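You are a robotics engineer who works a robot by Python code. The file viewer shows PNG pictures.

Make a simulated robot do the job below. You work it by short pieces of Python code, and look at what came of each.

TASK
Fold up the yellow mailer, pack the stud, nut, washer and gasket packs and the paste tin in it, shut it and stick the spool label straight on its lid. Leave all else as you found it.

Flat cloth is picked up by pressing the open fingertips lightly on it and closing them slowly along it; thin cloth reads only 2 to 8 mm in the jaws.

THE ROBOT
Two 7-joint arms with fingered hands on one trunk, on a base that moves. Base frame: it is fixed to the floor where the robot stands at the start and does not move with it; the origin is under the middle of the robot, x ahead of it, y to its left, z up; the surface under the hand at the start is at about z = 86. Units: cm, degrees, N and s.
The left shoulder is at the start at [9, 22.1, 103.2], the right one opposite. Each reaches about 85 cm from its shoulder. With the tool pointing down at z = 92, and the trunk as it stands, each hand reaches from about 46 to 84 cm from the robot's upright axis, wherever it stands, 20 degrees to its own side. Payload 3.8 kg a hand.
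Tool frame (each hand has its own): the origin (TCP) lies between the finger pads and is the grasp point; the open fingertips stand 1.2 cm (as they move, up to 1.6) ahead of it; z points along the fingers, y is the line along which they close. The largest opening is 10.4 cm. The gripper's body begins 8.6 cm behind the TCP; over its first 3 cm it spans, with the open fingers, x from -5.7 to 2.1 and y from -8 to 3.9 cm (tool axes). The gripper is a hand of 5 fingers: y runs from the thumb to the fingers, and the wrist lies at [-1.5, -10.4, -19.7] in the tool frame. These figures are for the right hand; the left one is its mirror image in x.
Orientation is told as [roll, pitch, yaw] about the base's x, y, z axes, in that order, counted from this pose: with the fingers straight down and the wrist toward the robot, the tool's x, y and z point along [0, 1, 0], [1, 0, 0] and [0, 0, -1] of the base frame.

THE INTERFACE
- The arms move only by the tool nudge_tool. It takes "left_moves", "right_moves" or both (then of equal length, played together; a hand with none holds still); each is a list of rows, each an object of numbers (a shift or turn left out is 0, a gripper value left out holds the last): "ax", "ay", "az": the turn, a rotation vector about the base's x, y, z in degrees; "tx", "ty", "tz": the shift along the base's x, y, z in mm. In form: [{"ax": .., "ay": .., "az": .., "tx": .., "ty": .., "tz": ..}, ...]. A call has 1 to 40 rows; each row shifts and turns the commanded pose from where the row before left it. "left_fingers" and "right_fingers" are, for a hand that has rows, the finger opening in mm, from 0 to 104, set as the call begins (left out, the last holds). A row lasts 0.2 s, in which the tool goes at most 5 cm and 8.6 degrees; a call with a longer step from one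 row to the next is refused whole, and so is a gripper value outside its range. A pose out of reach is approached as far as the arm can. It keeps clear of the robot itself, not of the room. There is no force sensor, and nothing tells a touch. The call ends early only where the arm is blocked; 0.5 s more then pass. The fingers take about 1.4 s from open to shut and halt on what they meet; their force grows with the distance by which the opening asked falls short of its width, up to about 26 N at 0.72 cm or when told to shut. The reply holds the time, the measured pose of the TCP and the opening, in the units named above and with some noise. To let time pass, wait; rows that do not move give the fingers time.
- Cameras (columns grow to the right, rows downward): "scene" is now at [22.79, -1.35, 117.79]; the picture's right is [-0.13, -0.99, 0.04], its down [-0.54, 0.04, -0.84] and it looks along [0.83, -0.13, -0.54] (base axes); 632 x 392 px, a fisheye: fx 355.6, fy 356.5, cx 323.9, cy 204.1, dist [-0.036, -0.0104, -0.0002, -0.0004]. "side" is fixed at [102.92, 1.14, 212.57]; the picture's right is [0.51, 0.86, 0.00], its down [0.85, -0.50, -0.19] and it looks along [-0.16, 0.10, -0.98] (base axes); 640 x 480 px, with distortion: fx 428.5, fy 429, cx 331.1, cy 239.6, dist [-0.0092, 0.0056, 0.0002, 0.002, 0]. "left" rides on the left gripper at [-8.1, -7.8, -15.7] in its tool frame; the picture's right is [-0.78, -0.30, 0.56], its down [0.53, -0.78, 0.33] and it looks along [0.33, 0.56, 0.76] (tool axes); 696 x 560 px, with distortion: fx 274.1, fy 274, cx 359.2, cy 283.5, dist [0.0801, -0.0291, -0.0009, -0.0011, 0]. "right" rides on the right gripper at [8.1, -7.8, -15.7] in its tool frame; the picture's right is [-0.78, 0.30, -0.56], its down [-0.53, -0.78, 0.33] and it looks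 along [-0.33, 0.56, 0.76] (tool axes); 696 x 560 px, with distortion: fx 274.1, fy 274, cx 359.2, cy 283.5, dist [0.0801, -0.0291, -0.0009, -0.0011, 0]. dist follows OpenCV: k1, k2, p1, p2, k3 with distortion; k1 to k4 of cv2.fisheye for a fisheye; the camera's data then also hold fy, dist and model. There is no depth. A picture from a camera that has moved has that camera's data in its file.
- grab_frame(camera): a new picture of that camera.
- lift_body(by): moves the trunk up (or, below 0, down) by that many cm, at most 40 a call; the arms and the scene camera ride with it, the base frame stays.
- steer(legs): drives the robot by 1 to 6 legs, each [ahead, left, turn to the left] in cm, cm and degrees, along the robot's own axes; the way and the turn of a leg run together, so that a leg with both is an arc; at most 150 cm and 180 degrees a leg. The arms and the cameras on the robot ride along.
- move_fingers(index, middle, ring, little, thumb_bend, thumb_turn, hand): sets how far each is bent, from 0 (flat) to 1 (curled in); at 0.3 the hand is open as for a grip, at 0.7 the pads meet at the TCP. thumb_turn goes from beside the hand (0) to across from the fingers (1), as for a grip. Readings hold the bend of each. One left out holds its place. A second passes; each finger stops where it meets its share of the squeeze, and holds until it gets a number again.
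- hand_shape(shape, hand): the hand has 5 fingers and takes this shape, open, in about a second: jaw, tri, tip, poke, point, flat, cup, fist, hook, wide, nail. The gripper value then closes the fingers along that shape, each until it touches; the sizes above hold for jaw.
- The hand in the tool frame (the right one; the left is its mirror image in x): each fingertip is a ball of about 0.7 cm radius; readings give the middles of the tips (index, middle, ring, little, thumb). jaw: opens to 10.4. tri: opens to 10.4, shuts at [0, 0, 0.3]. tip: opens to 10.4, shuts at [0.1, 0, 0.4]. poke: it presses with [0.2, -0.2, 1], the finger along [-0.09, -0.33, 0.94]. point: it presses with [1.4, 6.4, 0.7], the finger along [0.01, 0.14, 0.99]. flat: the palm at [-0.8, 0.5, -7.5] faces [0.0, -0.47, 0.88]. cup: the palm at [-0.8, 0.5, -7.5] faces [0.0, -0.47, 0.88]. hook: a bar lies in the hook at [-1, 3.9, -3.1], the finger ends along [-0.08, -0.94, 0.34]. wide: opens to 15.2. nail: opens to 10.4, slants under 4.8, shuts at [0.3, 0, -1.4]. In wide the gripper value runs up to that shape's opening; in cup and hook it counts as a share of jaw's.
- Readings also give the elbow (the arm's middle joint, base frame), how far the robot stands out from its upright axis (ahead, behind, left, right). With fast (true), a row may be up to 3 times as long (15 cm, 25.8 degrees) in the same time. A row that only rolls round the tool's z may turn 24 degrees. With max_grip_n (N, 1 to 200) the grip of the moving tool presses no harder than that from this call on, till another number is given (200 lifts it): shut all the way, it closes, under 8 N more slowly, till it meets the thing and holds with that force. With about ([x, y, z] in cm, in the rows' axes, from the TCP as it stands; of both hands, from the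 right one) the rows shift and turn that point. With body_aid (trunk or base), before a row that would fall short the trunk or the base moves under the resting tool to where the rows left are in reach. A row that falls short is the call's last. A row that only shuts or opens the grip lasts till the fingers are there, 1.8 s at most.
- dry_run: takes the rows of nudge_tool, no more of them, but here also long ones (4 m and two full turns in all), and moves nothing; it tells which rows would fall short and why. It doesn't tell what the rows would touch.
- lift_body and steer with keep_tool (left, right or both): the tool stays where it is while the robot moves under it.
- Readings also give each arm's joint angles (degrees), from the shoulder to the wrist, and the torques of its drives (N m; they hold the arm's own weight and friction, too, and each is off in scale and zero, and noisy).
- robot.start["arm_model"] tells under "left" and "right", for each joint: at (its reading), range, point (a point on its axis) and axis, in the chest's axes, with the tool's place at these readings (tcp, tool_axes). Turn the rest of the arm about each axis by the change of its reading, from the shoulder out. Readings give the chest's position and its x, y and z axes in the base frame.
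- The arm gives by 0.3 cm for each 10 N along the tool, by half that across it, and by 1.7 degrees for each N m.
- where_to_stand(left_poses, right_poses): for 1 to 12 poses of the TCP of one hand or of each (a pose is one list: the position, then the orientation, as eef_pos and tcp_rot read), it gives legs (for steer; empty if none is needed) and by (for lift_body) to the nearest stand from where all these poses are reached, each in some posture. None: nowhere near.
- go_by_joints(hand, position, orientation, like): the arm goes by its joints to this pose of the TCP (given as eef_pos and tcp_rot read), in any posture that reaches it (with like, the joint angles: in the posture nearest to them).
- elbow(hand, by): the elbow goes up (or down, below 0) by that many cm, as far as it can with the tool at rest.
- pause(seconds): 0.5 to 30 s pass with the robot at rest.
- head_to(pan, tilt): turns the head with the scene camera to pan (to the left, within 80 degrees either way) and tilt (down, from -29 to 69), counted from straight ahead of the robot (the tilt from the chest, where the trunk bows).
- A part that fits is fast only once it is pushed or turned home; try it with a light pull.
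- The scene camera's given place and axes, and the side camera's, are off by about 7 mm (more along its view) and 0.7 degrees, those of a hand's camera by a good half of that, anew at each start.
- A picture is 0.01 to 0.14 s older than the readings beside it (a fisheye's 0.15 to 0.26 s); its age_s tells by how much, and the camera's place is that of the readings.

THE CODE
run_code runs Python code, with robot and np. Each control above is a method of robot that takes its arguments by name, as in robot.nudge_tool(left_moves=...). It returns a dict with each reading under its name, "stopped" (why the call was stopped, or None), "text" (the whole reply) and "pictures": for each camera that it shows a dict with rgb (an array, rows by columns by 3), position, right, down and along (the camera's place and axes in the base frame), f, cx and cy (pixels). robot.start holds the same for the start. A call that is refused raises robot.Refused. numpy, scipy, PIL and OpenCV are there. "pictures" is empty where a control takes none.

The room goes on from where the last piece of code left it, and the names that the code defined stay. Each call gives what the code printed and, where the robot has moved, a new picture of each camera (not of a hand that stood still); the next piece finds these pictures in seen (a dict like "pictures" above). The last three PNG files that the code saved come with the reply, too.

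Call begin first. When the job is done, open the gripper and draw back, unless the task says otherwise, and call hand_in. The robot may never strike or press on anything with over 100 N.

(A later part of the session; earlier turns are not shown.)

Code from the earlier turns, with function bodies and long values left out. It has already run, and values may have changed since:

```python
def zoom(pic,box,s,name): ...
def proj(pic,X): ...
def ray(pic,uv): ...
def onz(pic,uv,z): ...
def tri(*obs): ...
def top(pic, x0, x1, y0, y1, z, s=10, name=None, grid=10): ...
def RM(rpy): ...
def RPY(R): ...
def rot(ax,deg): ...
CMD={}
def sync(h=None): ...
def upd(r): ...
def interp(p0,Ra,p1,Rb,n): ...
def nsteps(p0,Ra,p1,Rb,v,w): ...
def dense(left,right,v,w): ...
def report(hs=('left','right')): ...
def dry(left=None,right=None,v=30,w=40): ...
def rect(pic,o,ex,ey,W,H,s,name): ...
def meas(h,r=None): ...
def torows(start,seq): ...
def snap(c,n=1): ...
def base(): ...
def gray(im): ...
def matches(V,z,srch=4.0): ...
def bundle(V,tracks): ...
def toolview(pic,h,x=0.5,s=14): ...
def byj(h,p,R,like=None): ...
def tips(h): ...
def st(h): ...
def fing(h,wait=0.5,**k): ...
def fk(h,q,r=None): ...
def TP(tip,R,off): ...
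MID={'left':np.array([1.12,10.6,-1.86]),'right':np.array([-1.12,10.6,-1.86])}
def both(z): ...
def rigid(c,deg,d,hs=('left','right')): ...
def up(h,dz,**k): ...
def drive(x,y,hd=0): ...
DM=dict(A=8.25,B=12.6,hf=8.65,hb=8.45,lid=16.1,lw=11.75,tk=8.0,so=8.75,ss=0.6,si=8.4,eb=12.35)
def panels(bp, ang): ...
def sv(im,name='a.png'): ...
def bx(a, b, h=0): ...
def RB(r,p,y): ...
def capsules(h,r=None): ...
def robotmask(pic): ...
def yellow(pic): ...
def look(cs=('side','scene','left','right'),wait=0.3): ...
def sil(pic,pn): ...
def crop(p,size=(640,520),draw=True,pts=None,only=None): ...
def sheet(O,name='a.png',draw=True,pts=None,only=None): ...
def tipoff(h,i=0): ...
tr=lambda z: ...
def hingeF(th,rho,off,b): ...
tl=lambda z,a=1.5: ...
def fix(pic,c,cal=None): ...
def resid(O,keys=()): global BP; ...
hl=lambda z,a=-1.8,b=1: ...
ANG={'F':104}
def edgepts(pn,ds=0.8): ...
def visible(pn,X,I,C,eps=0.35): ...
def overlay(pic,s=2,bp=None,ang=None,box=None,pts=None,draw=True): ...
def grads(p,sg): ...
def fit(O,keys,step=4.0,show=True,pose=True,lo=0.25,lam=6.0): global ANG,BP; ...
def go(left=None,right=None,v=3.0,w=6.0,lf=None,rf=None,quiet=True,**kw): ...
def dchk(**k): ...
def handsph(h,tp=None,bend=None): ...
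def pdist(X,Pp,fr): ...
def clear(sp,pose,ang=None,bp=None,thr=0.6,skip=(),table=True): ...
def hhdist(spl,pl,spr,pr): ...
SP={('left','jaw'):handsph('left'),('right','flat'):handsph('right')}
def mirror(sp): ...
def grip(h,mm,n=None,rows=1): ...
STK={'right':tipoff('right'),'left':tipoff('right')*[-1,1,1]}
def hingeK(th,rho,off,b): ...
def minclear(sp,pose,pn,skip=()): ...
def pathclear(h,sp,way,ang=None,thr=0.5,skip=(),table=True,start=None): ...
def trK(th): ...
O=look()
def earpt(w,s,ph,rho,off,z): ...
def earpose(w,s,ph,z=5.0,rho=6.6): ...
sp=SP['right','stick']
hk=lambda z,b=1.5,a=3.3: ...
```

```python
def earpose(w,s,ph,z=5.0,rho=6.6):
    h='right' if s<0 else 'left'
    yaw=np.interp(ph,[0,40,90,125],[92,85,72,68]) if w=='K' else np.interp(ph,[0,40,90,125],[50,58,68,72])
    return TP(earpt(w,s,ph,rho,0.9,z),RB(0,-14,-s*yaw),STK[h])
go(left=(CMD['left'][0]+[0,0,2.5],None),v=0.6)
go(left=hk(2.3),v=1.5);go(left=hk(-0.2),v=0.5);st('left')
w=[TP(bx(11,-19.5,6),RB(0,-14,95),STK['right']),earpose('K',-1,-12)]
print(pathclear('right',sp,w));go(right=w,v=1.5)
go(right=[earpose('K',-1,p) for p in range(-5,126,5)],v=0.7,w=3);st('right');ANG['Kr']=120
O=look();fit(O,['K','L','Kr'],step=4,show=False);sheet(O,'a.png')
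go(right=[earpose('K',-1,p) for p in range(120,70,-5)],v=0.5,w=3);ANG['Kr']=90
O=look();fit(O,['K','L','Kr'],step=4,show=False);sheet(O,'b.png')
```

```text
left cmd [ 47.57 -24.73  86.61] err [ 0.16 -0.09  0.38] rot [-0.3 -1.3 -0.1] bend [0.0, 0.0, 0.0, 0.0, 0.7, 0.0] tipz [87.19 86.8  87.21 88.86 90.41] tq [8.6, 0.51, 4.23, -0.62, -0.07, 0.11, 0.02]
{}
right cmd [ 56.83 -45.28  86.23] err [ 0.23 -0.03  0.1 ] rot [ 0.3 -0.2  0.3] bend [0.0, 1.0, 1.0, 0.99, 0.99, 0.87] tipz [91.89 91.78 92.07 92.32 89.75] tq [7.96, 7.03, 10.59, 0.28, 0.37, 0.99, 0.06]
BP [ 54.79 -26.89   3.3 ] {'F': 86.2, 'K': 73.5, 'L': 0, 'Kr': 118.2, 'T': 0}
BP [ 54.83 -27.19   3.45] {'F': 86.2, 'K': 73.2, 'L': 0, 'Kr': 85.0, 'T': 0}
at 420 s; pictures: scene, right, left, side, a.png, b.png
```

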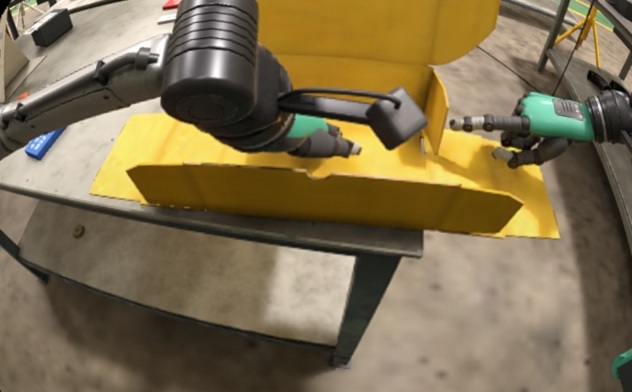

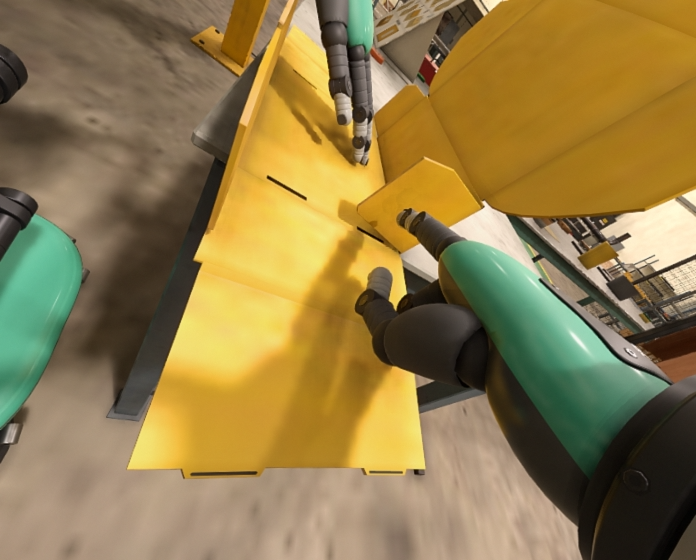

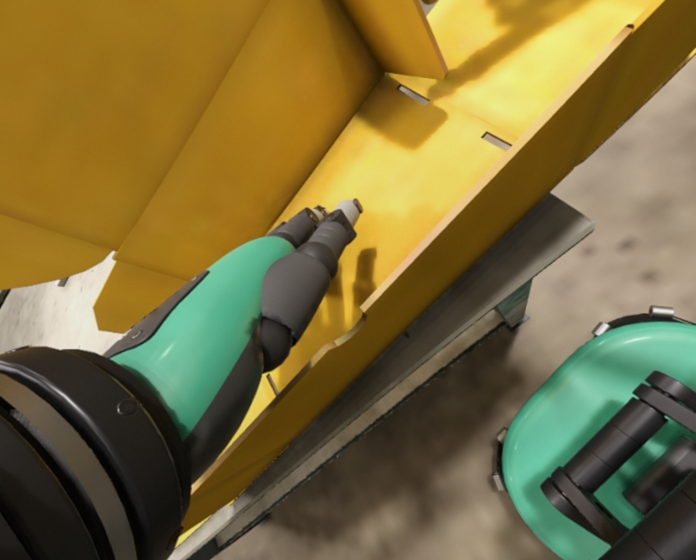

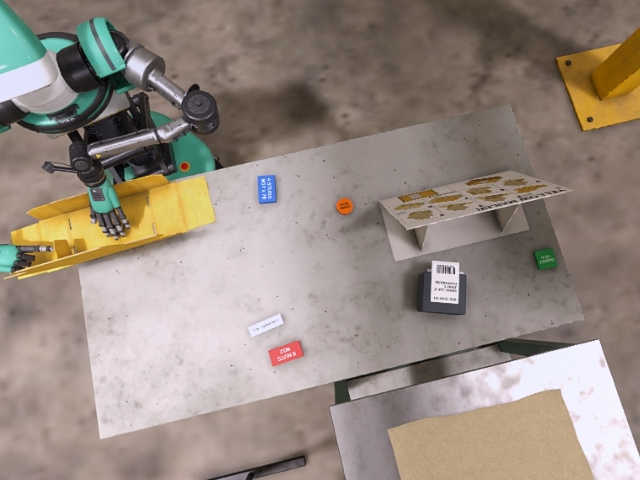

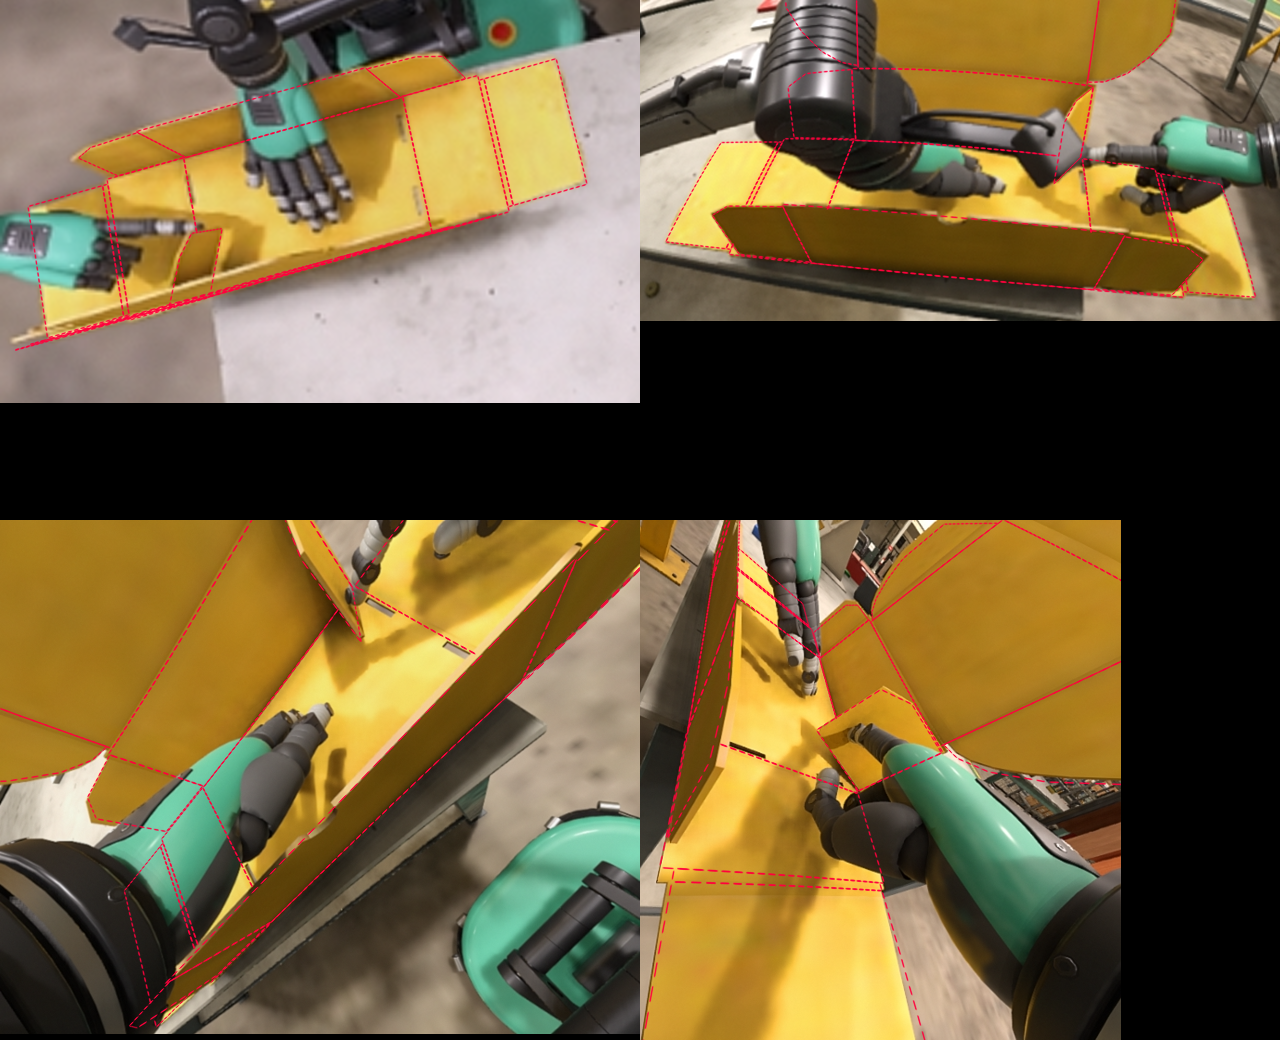

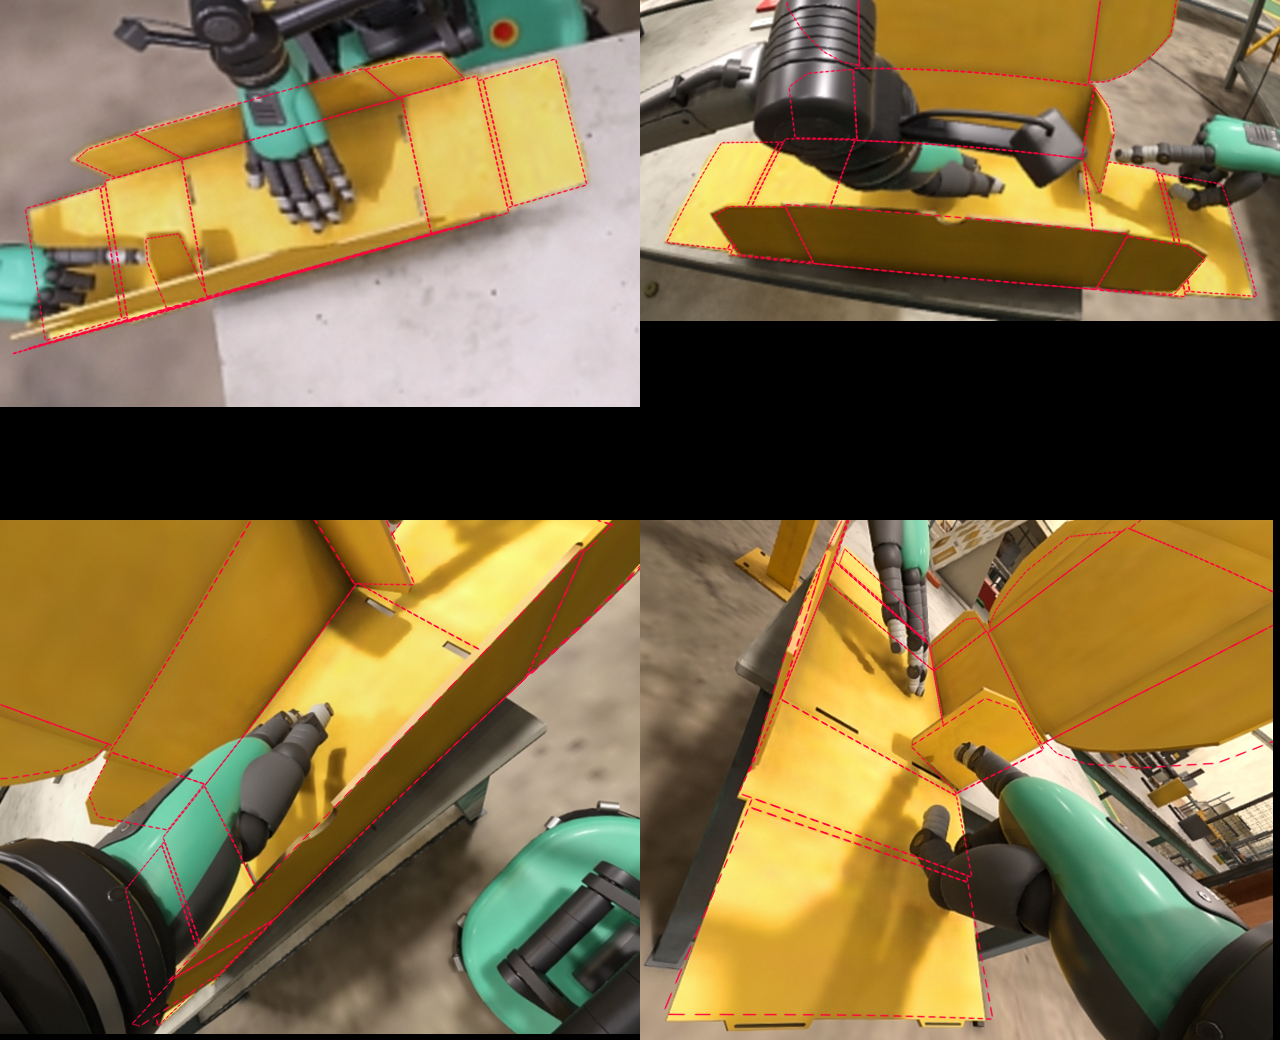

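```python
ANG['K']=74.5
def earF(s,ph,pit,y0,y1,z=4.5,rho=6.6):
    h='right' if s<0 else 'left'
    return TP(earpt('F',s,ph,rho,0.9,z),RB(0,pit,-s*np.interp(ph,[0,125],[y0,y1])),STK[h])
for pit,y0,y1 in [(5,55,75),(5,70,80),(20,60,75),(-10,75,80)]:
    way=[TP(bx(-2,-22,14),RB(0,pit,y0),STK['right']),TP(bx(-12,-20,13),RB(0,pit,y0),STK['right'])]+[earF(-1,p,pit,y0,y1) for p in [-15,0,20,40,80,125]]
    print(pit,y0,y1,dry(right=way).split('\n')[0][:100],pathclear('right',sp,way[:3]),[clear(sp,earF(-1,p,pit,y0,y1),dict(ANG,Fr=p)) for p in [0,30,60,90,122]])
```

```text
5 55 75 right hand would fall short: row 2, 3, 4, 5 (row 2: joint 4 at its end (1 is at the shoulder); short {} [{'Fr:idx': 0.1}, {'Fr:idx': 0.1}, {'Fr:idx': 0.1}, {'Fr:idx': 0.1}, {'Fr:idx': 0.1}]
5 70 80 right hand would fall short: row 3 (row 3: joint 4 at its end (1 is at the shoulder); short by 3.3 c {} [{'Fr:idx': 0.1}, {'Fr:idx': 0.1}, {'Fr:idx': 0.1}, {'Fr:idx': 0.1}, {'Fr:idx': 0.1}]
20 60 75 right hand would fall short: row 3, 4 (row 3: joint 4 at its end (1 is at the shoulder); short by 5. {} [{'Fr:idx': 0.1}, {'Fr:idx': 0.1}, {'Fr:idx': 0.1}, {'Fr:idx': 0.1}, {'Fr:idx': 0.1}]
-10 75 80 every row is in reach {} [{'Fr:idx': 0.1}, {'Fr:idx': 0.1}, {'Fr:idx': 0.1}, {'Fr:idx': 0.1}, {'Fr:idx': 0.1}]
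at 420 s; pictures: scene, side
```

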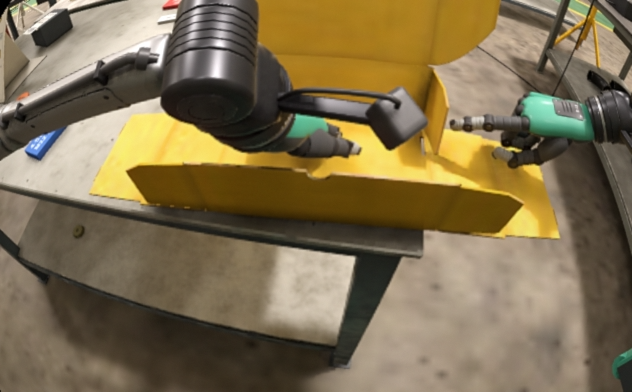

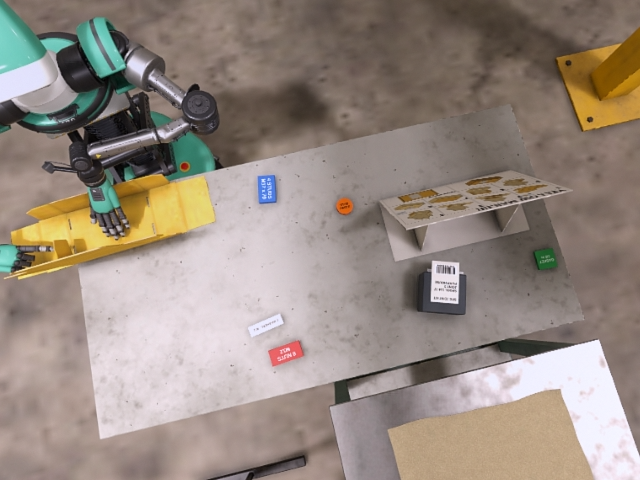

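```python
eF=lambda p:earF(-1,p,-7,76,80,z=4.0)
way=[TP(bx(0,-22,14),RB(0,-7,76),STK['right']),TP(bx(-11,-21,13),RB(0,-7,76),STK['right']),eF(-14)]
print(pathclear('right',sp,way),[clear(sp,eF(p),dict(ANG,Fr=p)) for p in [0,30,60,90,125]])
dchk(right=way+[eF(p) for p in [30,90,128]])
go(right=way,v=2)
go(right=[eF(p) for p in range(-5,129,5)]+[eF(128)],v=0.7,w=3);ANG['Fr']=122
O=look();fit(O,['F','K','Fr'],step=4,show=False);sheet(O,'a.png')
go(right=[eF(p) for p in range(120,70,-5)],v=0.5,w=3);ANG['Fr']=90
O=look();fit(O,['F','K','L','Kr','Fr'],step=4,show=False);sheet(O,'b.png')
```

```text
{} [{'Fr:idx': 0.1}, {'Fr:idx': 0.1}, {'Fr:idx': 0.1}, {'Fr:idx': 0.1}, {'Fr:idx': 0.1}]
BP [ 54.83 -26.93   3.45] {'F': 82.2, 'K': 77.2, 'L': 0, 'Kr': 85.0, 'T': 0, 'Fr': 129.5}
BP [ 54.83 -26.96   3.3 ] {'F': 83.0, 'K': 77.2, 'L': 0, 'Kr': 84.0, 'T': 0, 'Fr': 89.0}
at 436 s; pictures: scene, right, side, a.png, b.png
```

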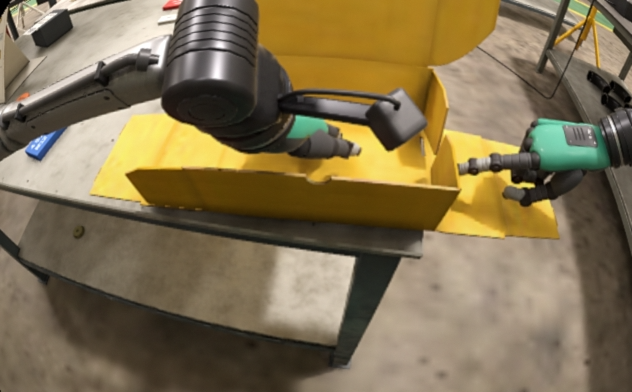

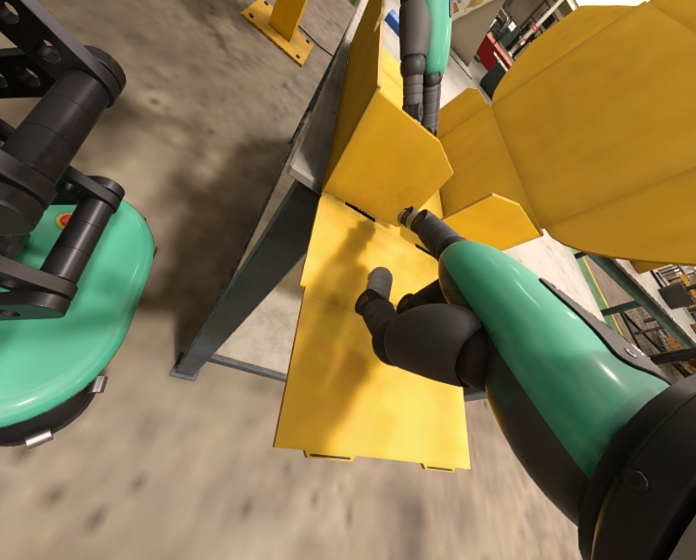

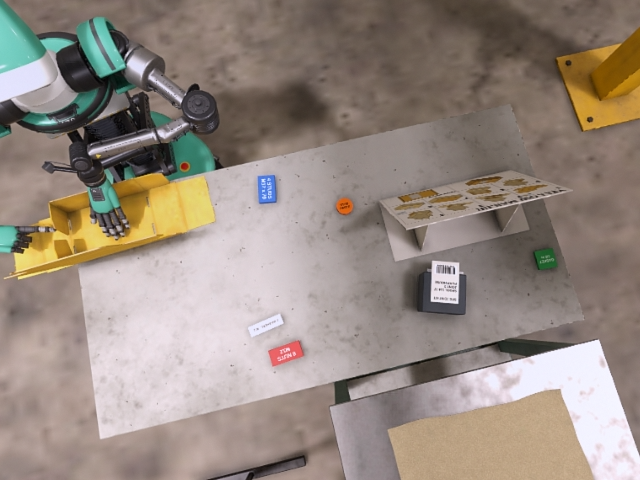

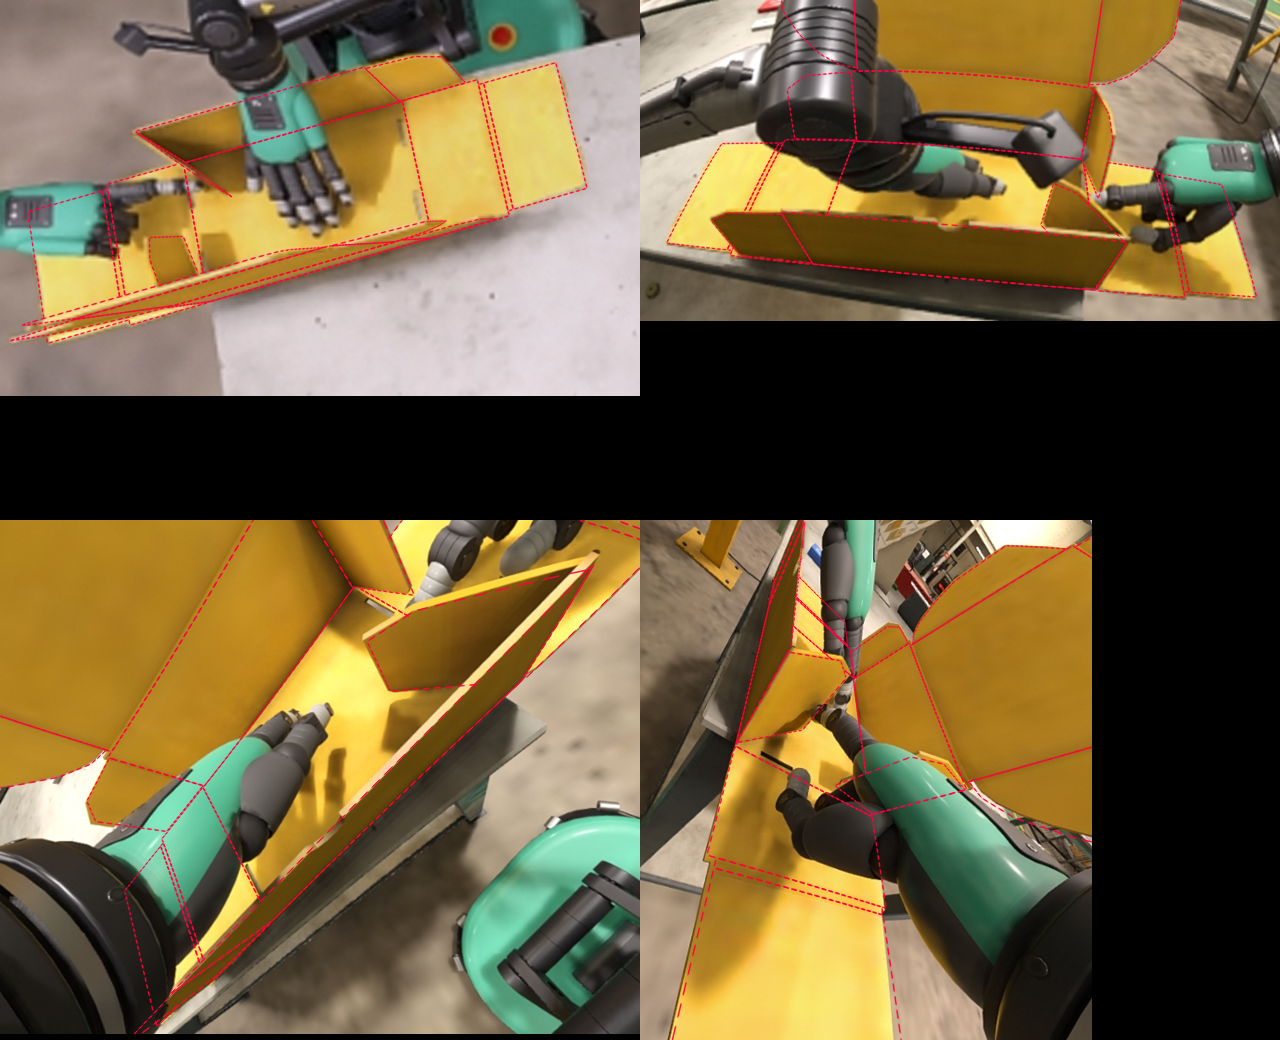

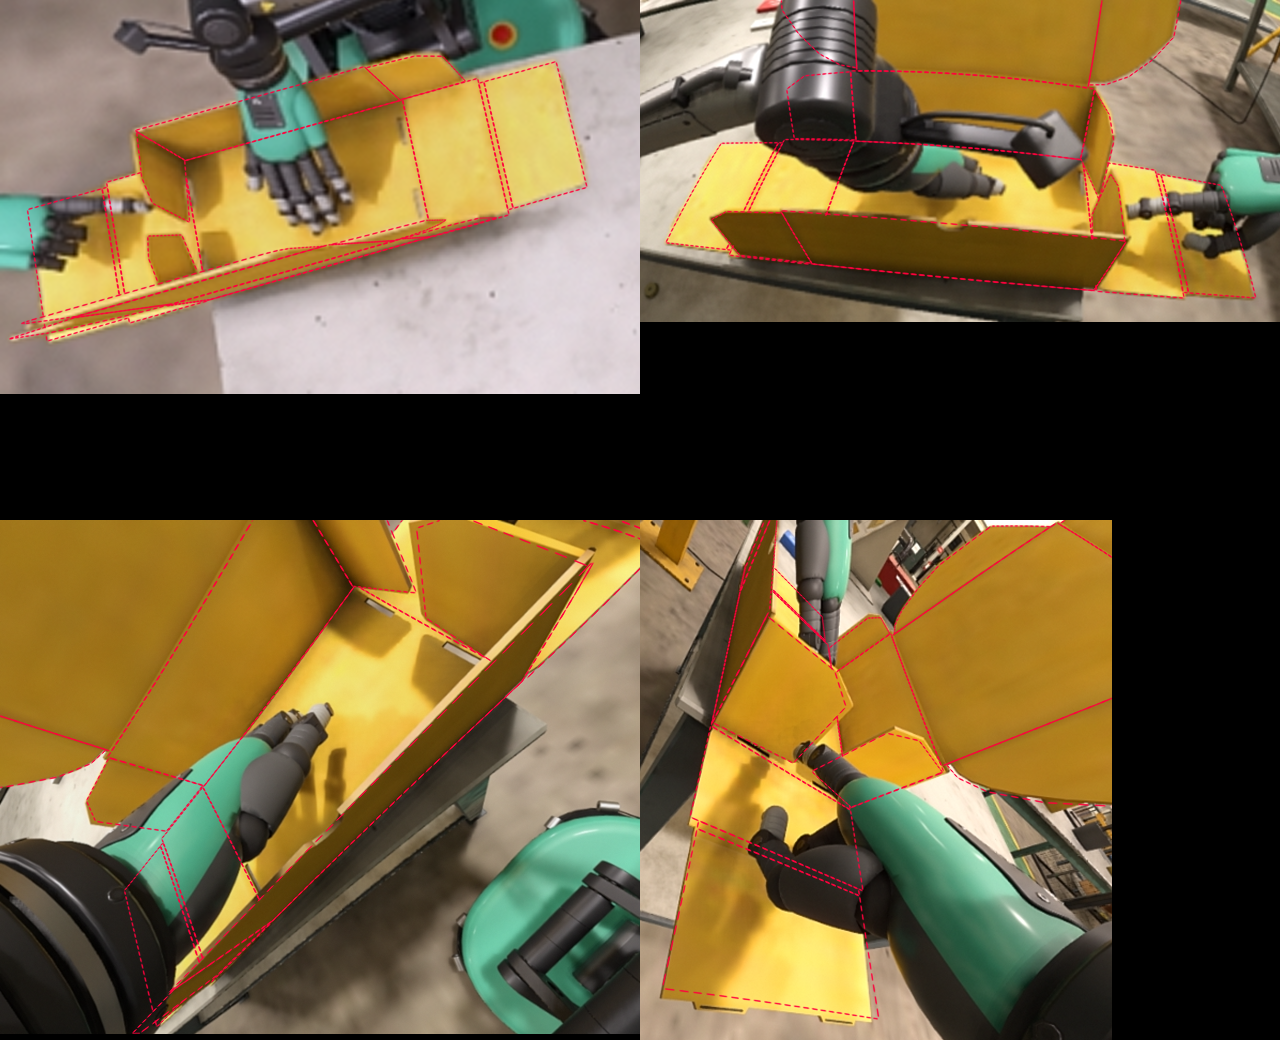

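```python
RR=RB(0,-7,70)
fw=lambda th:TP(hingeF(th,7.0,0.9,-9),RR,STK['right'])
way=[TP(bx(-6,-18,6),RB(0,-7,78),STK['right']),TP(bx(-12,-16,7),RB(0,-7,76),STK['right']),fw(72)]
print(pathclear('right',sp,way));dchk(right=way+[fw(90)])
go(right=way,v=1.5);go(right=[fw(80),fw(90)],v=0.4);go(right=fw(72),v=0.6)
way=[TP(bx(-12,-17,7),RB(0,-7,76),STK['right']),TP(bx(-2,-24,7),RB(0,-12,85),STK['right']),TP(bx(13,-23,7),RB(0,-20,92),STK['right']),TP(bx(13,-15,7),RB(0,-22,95),STK['right']),trK(64)]
print(pathclear('right',sp,way));dchk(right=way+[trK(90)])
go(right=way,v=2);go(right=[trK(t) for t in (70,76,82,86,89)],v=0.3,w=3);go(right=trK(70),v=0.4,w=3)
ANG.update(F=88,K=87)
O=look();fit(O,['F','K','L','Kr','Fr'],step=2)
```

```text
{}
Traceback (most recent call last):
  File "code56", line 5, in <module>
    print(pathclear('right',sp,way));dchk(right=way+[fw(90)])
                                     ~~~~^^^^^^^^^^^^^^^^^^^^
  File "code39", line 6, in dchk
    if 'every row' not in t: raise RuntimeError(t)
                             ^^^^^^^^^^^^^^^^^^^^^
RuntimeError: right hand would fall short: row 2, 3, 4 (row 2: joint 4 at its end (1 is at the shoulder); short by 0.6 cm and 0.0 degrees; the last pose is in reach with the trunk moved by 10.0 cm; with body_aid the robot looks for a place from which the rows are in reach)
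at 436 s; pictures: scene, side
```

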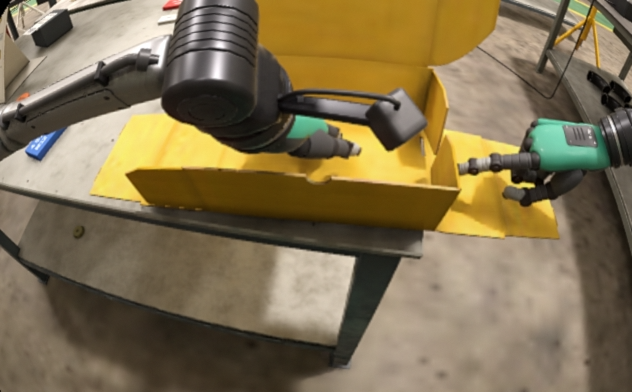

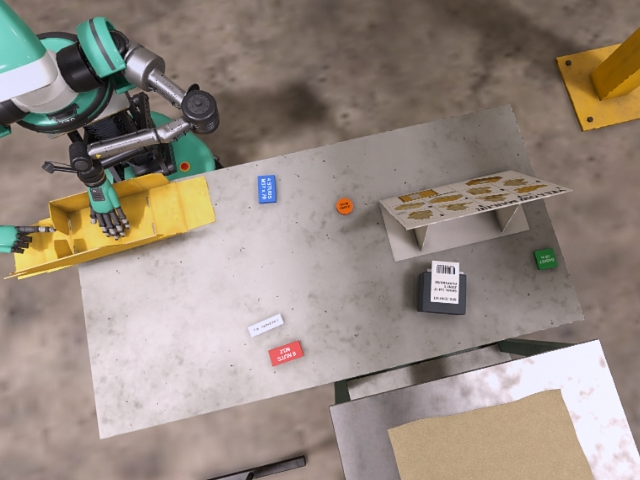

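```python
RR=RB(0,-18,80)
fw=lambda th:TP(hingeF(th,7.0,0.9,-11),RR,STK['right'])
way=[TP(bx(-6,-18,6.5),RR,STK['right']),TP(bx(-11.3,-17,7),RR,STK['right']),fw(73)]
print(pathclear('right',sp,way),clear(sp,fw(90),dict(ANG,F=90)));dchk(right=way+[fw(90)])
go(right=way,v=1.5);go(right=[fw(80),fw(90)],v=0.4);go(right=fw(73),v=0.6)
way=[TP(bx(-11.3,-17,7),RR,STK['right']),TP(bx(-2,-24,7),RB(0,-12,85),STK['right']),TP(bx(13,-23,7),RB(0,-20,92),STK['right']),TP(bx(13,-15,7),RB(0,-22,95),STK['right']),trK(64)]
print(pathclear('right',sp,way))
```

```text
{} {'F:idx': 0.1, 'Fr:idx': 0.3}
{}
at 442 s; pictures: scene, right, side
```

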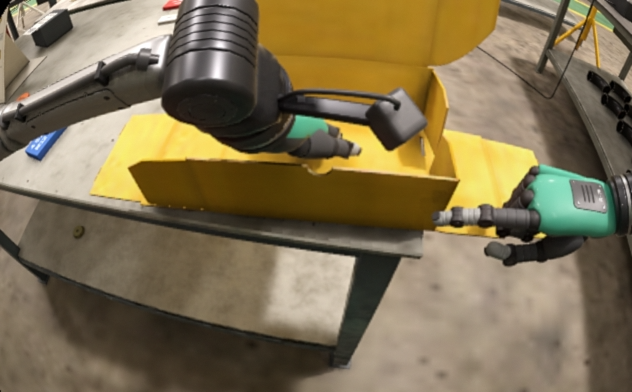

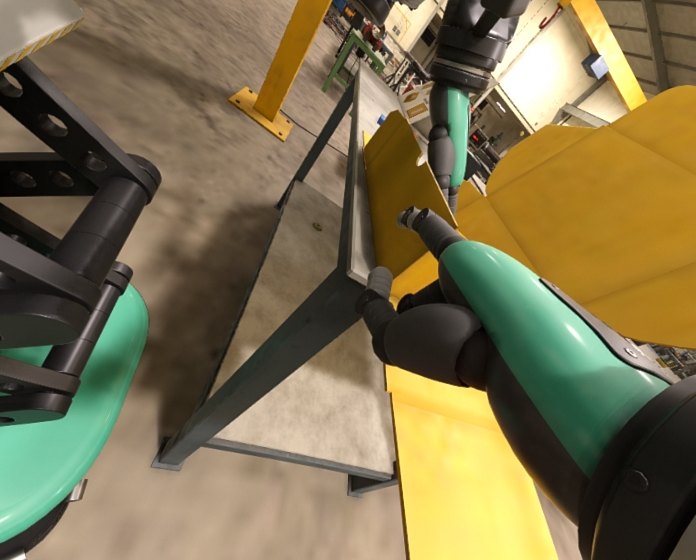

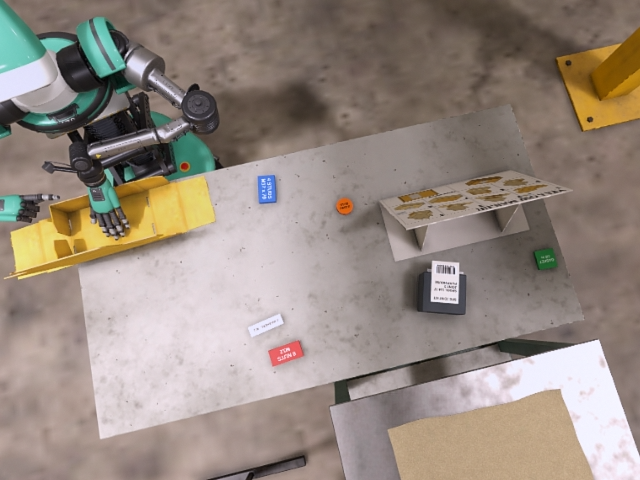

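```python
dchk(right=way+[trK(90)])
go(right=way,v=2);go(right=[trK(t) for t in (70,76,82,86,89)],v=0.3,w=3);go(right=trK(70),v=0.4,w=3)
ANG.update(F=88,K=87)
O=look();fit(O,['F','K','L','Kr','Fr'],step=2)
```

```text
BP [ 54.91 -27.15   3.6 ] {'F': 89.5, 'K': 85, 'L': 0.8, 'Kr': 84.8, 'T': 0, 'Fr': 88.2}
at 454 s; pictures: scene, right, side, a.png
```

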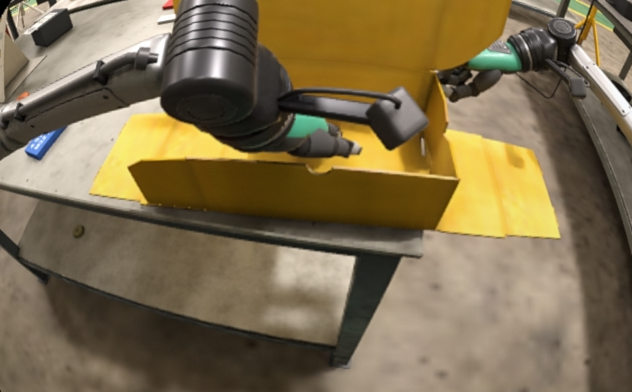

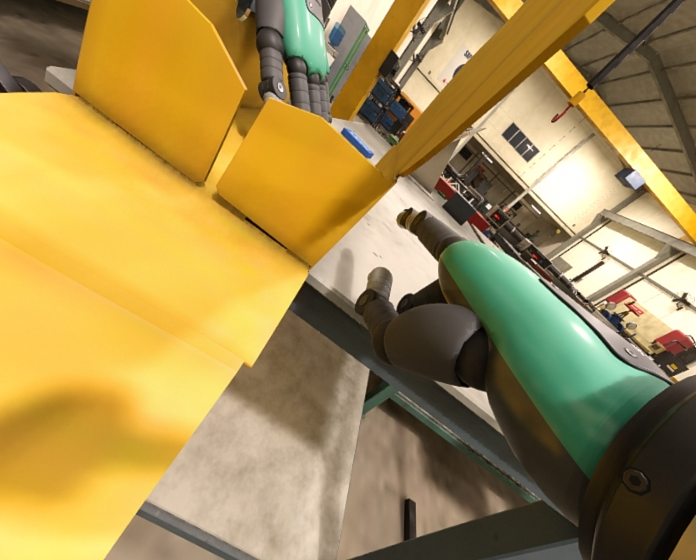

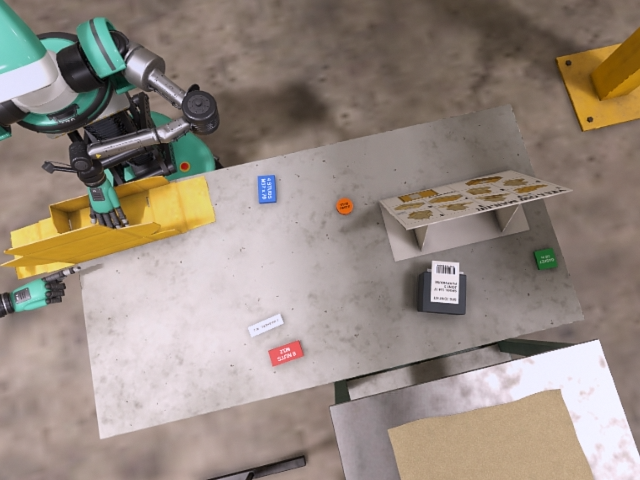

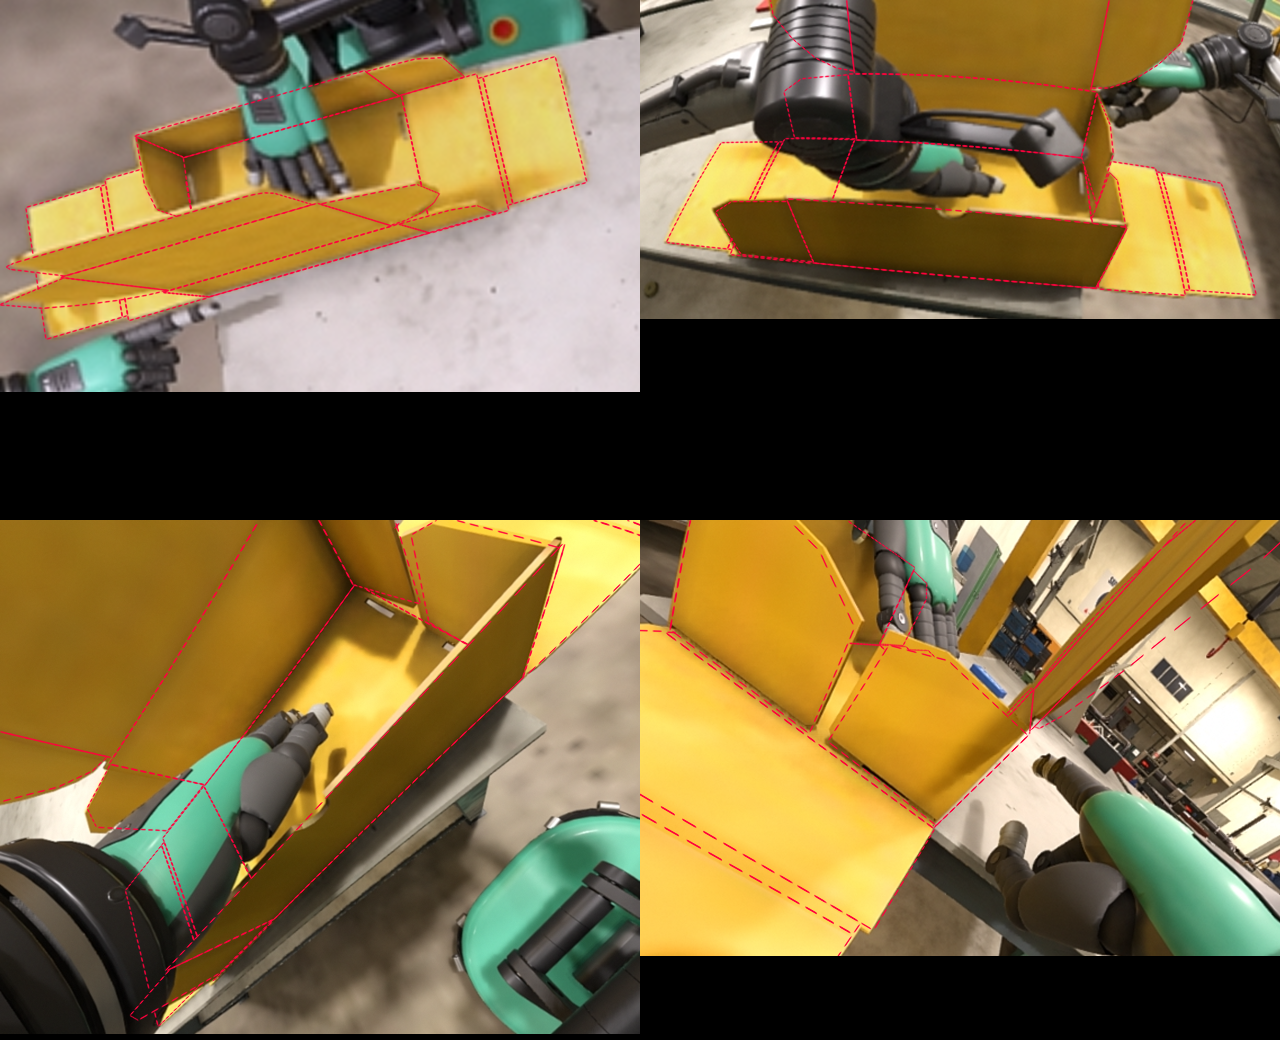

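```python
def sidept(s,th,rho,off,a=0):
    t=np.radians(th);return bx(a,s*(DM['B']+rho*np.cos(t)+off*np.sin(t)),rho*np.sin(t)-off*np.cos(t))
def trS(th): return TP(sidept(-1,th,np.interp(th,[0,40,90],[14.5,12,8]),0.95,0),RB(0,np.interp(th,[0,30,90],[-42,-38,-25]),85),STK['right'])
way=[TP(bx(12,-22,7),RB(0,-22,92),STK['right']),TP(bx(4,-33,6),RB(0,-35,85),STK['right']),TP(bx(0,-33.3,-2.5),RB(0,-42,85),STK['right']),trS(-8)]
print(pathclear('right',sp,way),[clear(sp,trS(t),dict(ANG,Sr=t)) for t in [0,20,45,70,90]])
dchk(right=way+[trS(30),trS(90)])
go(right=way,v=2)
go(right=[trS(t) for t in range(-4,91,4)]+[trS(90)],v=0.8,w=3);st('right');st('left');ANG['Sr']=88
O=look();fit(O,['F','K','Sr','Ir'],step=2,show=False);sheet(O,'a.png')
go(right=[trS(t) for t in range(85,40,-5)],v=0.6,w=3);ANG['Sr']=60
O=look();fit(O,['F','K','Sr','Ir'],step=4,show=False);sheet(O,'b.png')
```

```text
{} [{'Ir:idx': 0.1}, {'Ir:idx': 0.1}, {'Ir:idx': 0.1}, {'Sr:idx': 0.4, 'Mr:idx': 0.1, 'Ir:idx': 0.1}, {'Sr:idx': 0.1, 'Mr:idx': 0.4}]
right pos [ 57.04 -48.56  88.17] rpy [  0.5 -26.3  87.6] err [0.29 0.01 0.54] ang 1.6 open 5.44 q [-4.5, 79.0, 17.8, 113.6, 137.2, -61.7, -70.0]
right cmd [ 56.75 -48.58  87.63] err [0.29 0.01 0.54] rot [ 1.3  0.4 -0.8] bend [0.0, 1.0, 1.0, 0.99, 0.99, 0.87] tipz [95.2  93.06 93.25 93.45 92.03] tq [4.82, 10.12, 7.31, 3.88, -0.25, -1.0, -0.52]
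left cmd [ 47.57 -24.73  86.61] err [ 0.29 -0.2   0.48] rot [-0.3 -2.5 -0. ] bend [0.0, 0.0, 0.0, 0.0, 0.7, 0.0] tipz [87.49 86.68 87.53 89.15 90.63] tq [6.8, 0.29, 2.23, -0.35, 1.23, -0.43, -0.08]
BP [ 54.83 -27.11   3.6 ] {'F': 90.2, 'K': 86.0, 'L': 0.8, 'Kr': 84.8, 'T': 0, 'Fr': 88.2, 'Sr': 86.5, 'Ir': 2.5}
BP [ 54.83 -27.26   3.6 ] {'F': 90.8, 'K': 84.8, 'L': 0.8, 'Kr': 84.8, 'T': 0, 'Fr': 88.2, 'Sr': 54.5, 'Ir': 3.5}
at 472 s; pictures: scene, right, side, a.png, b.png
```

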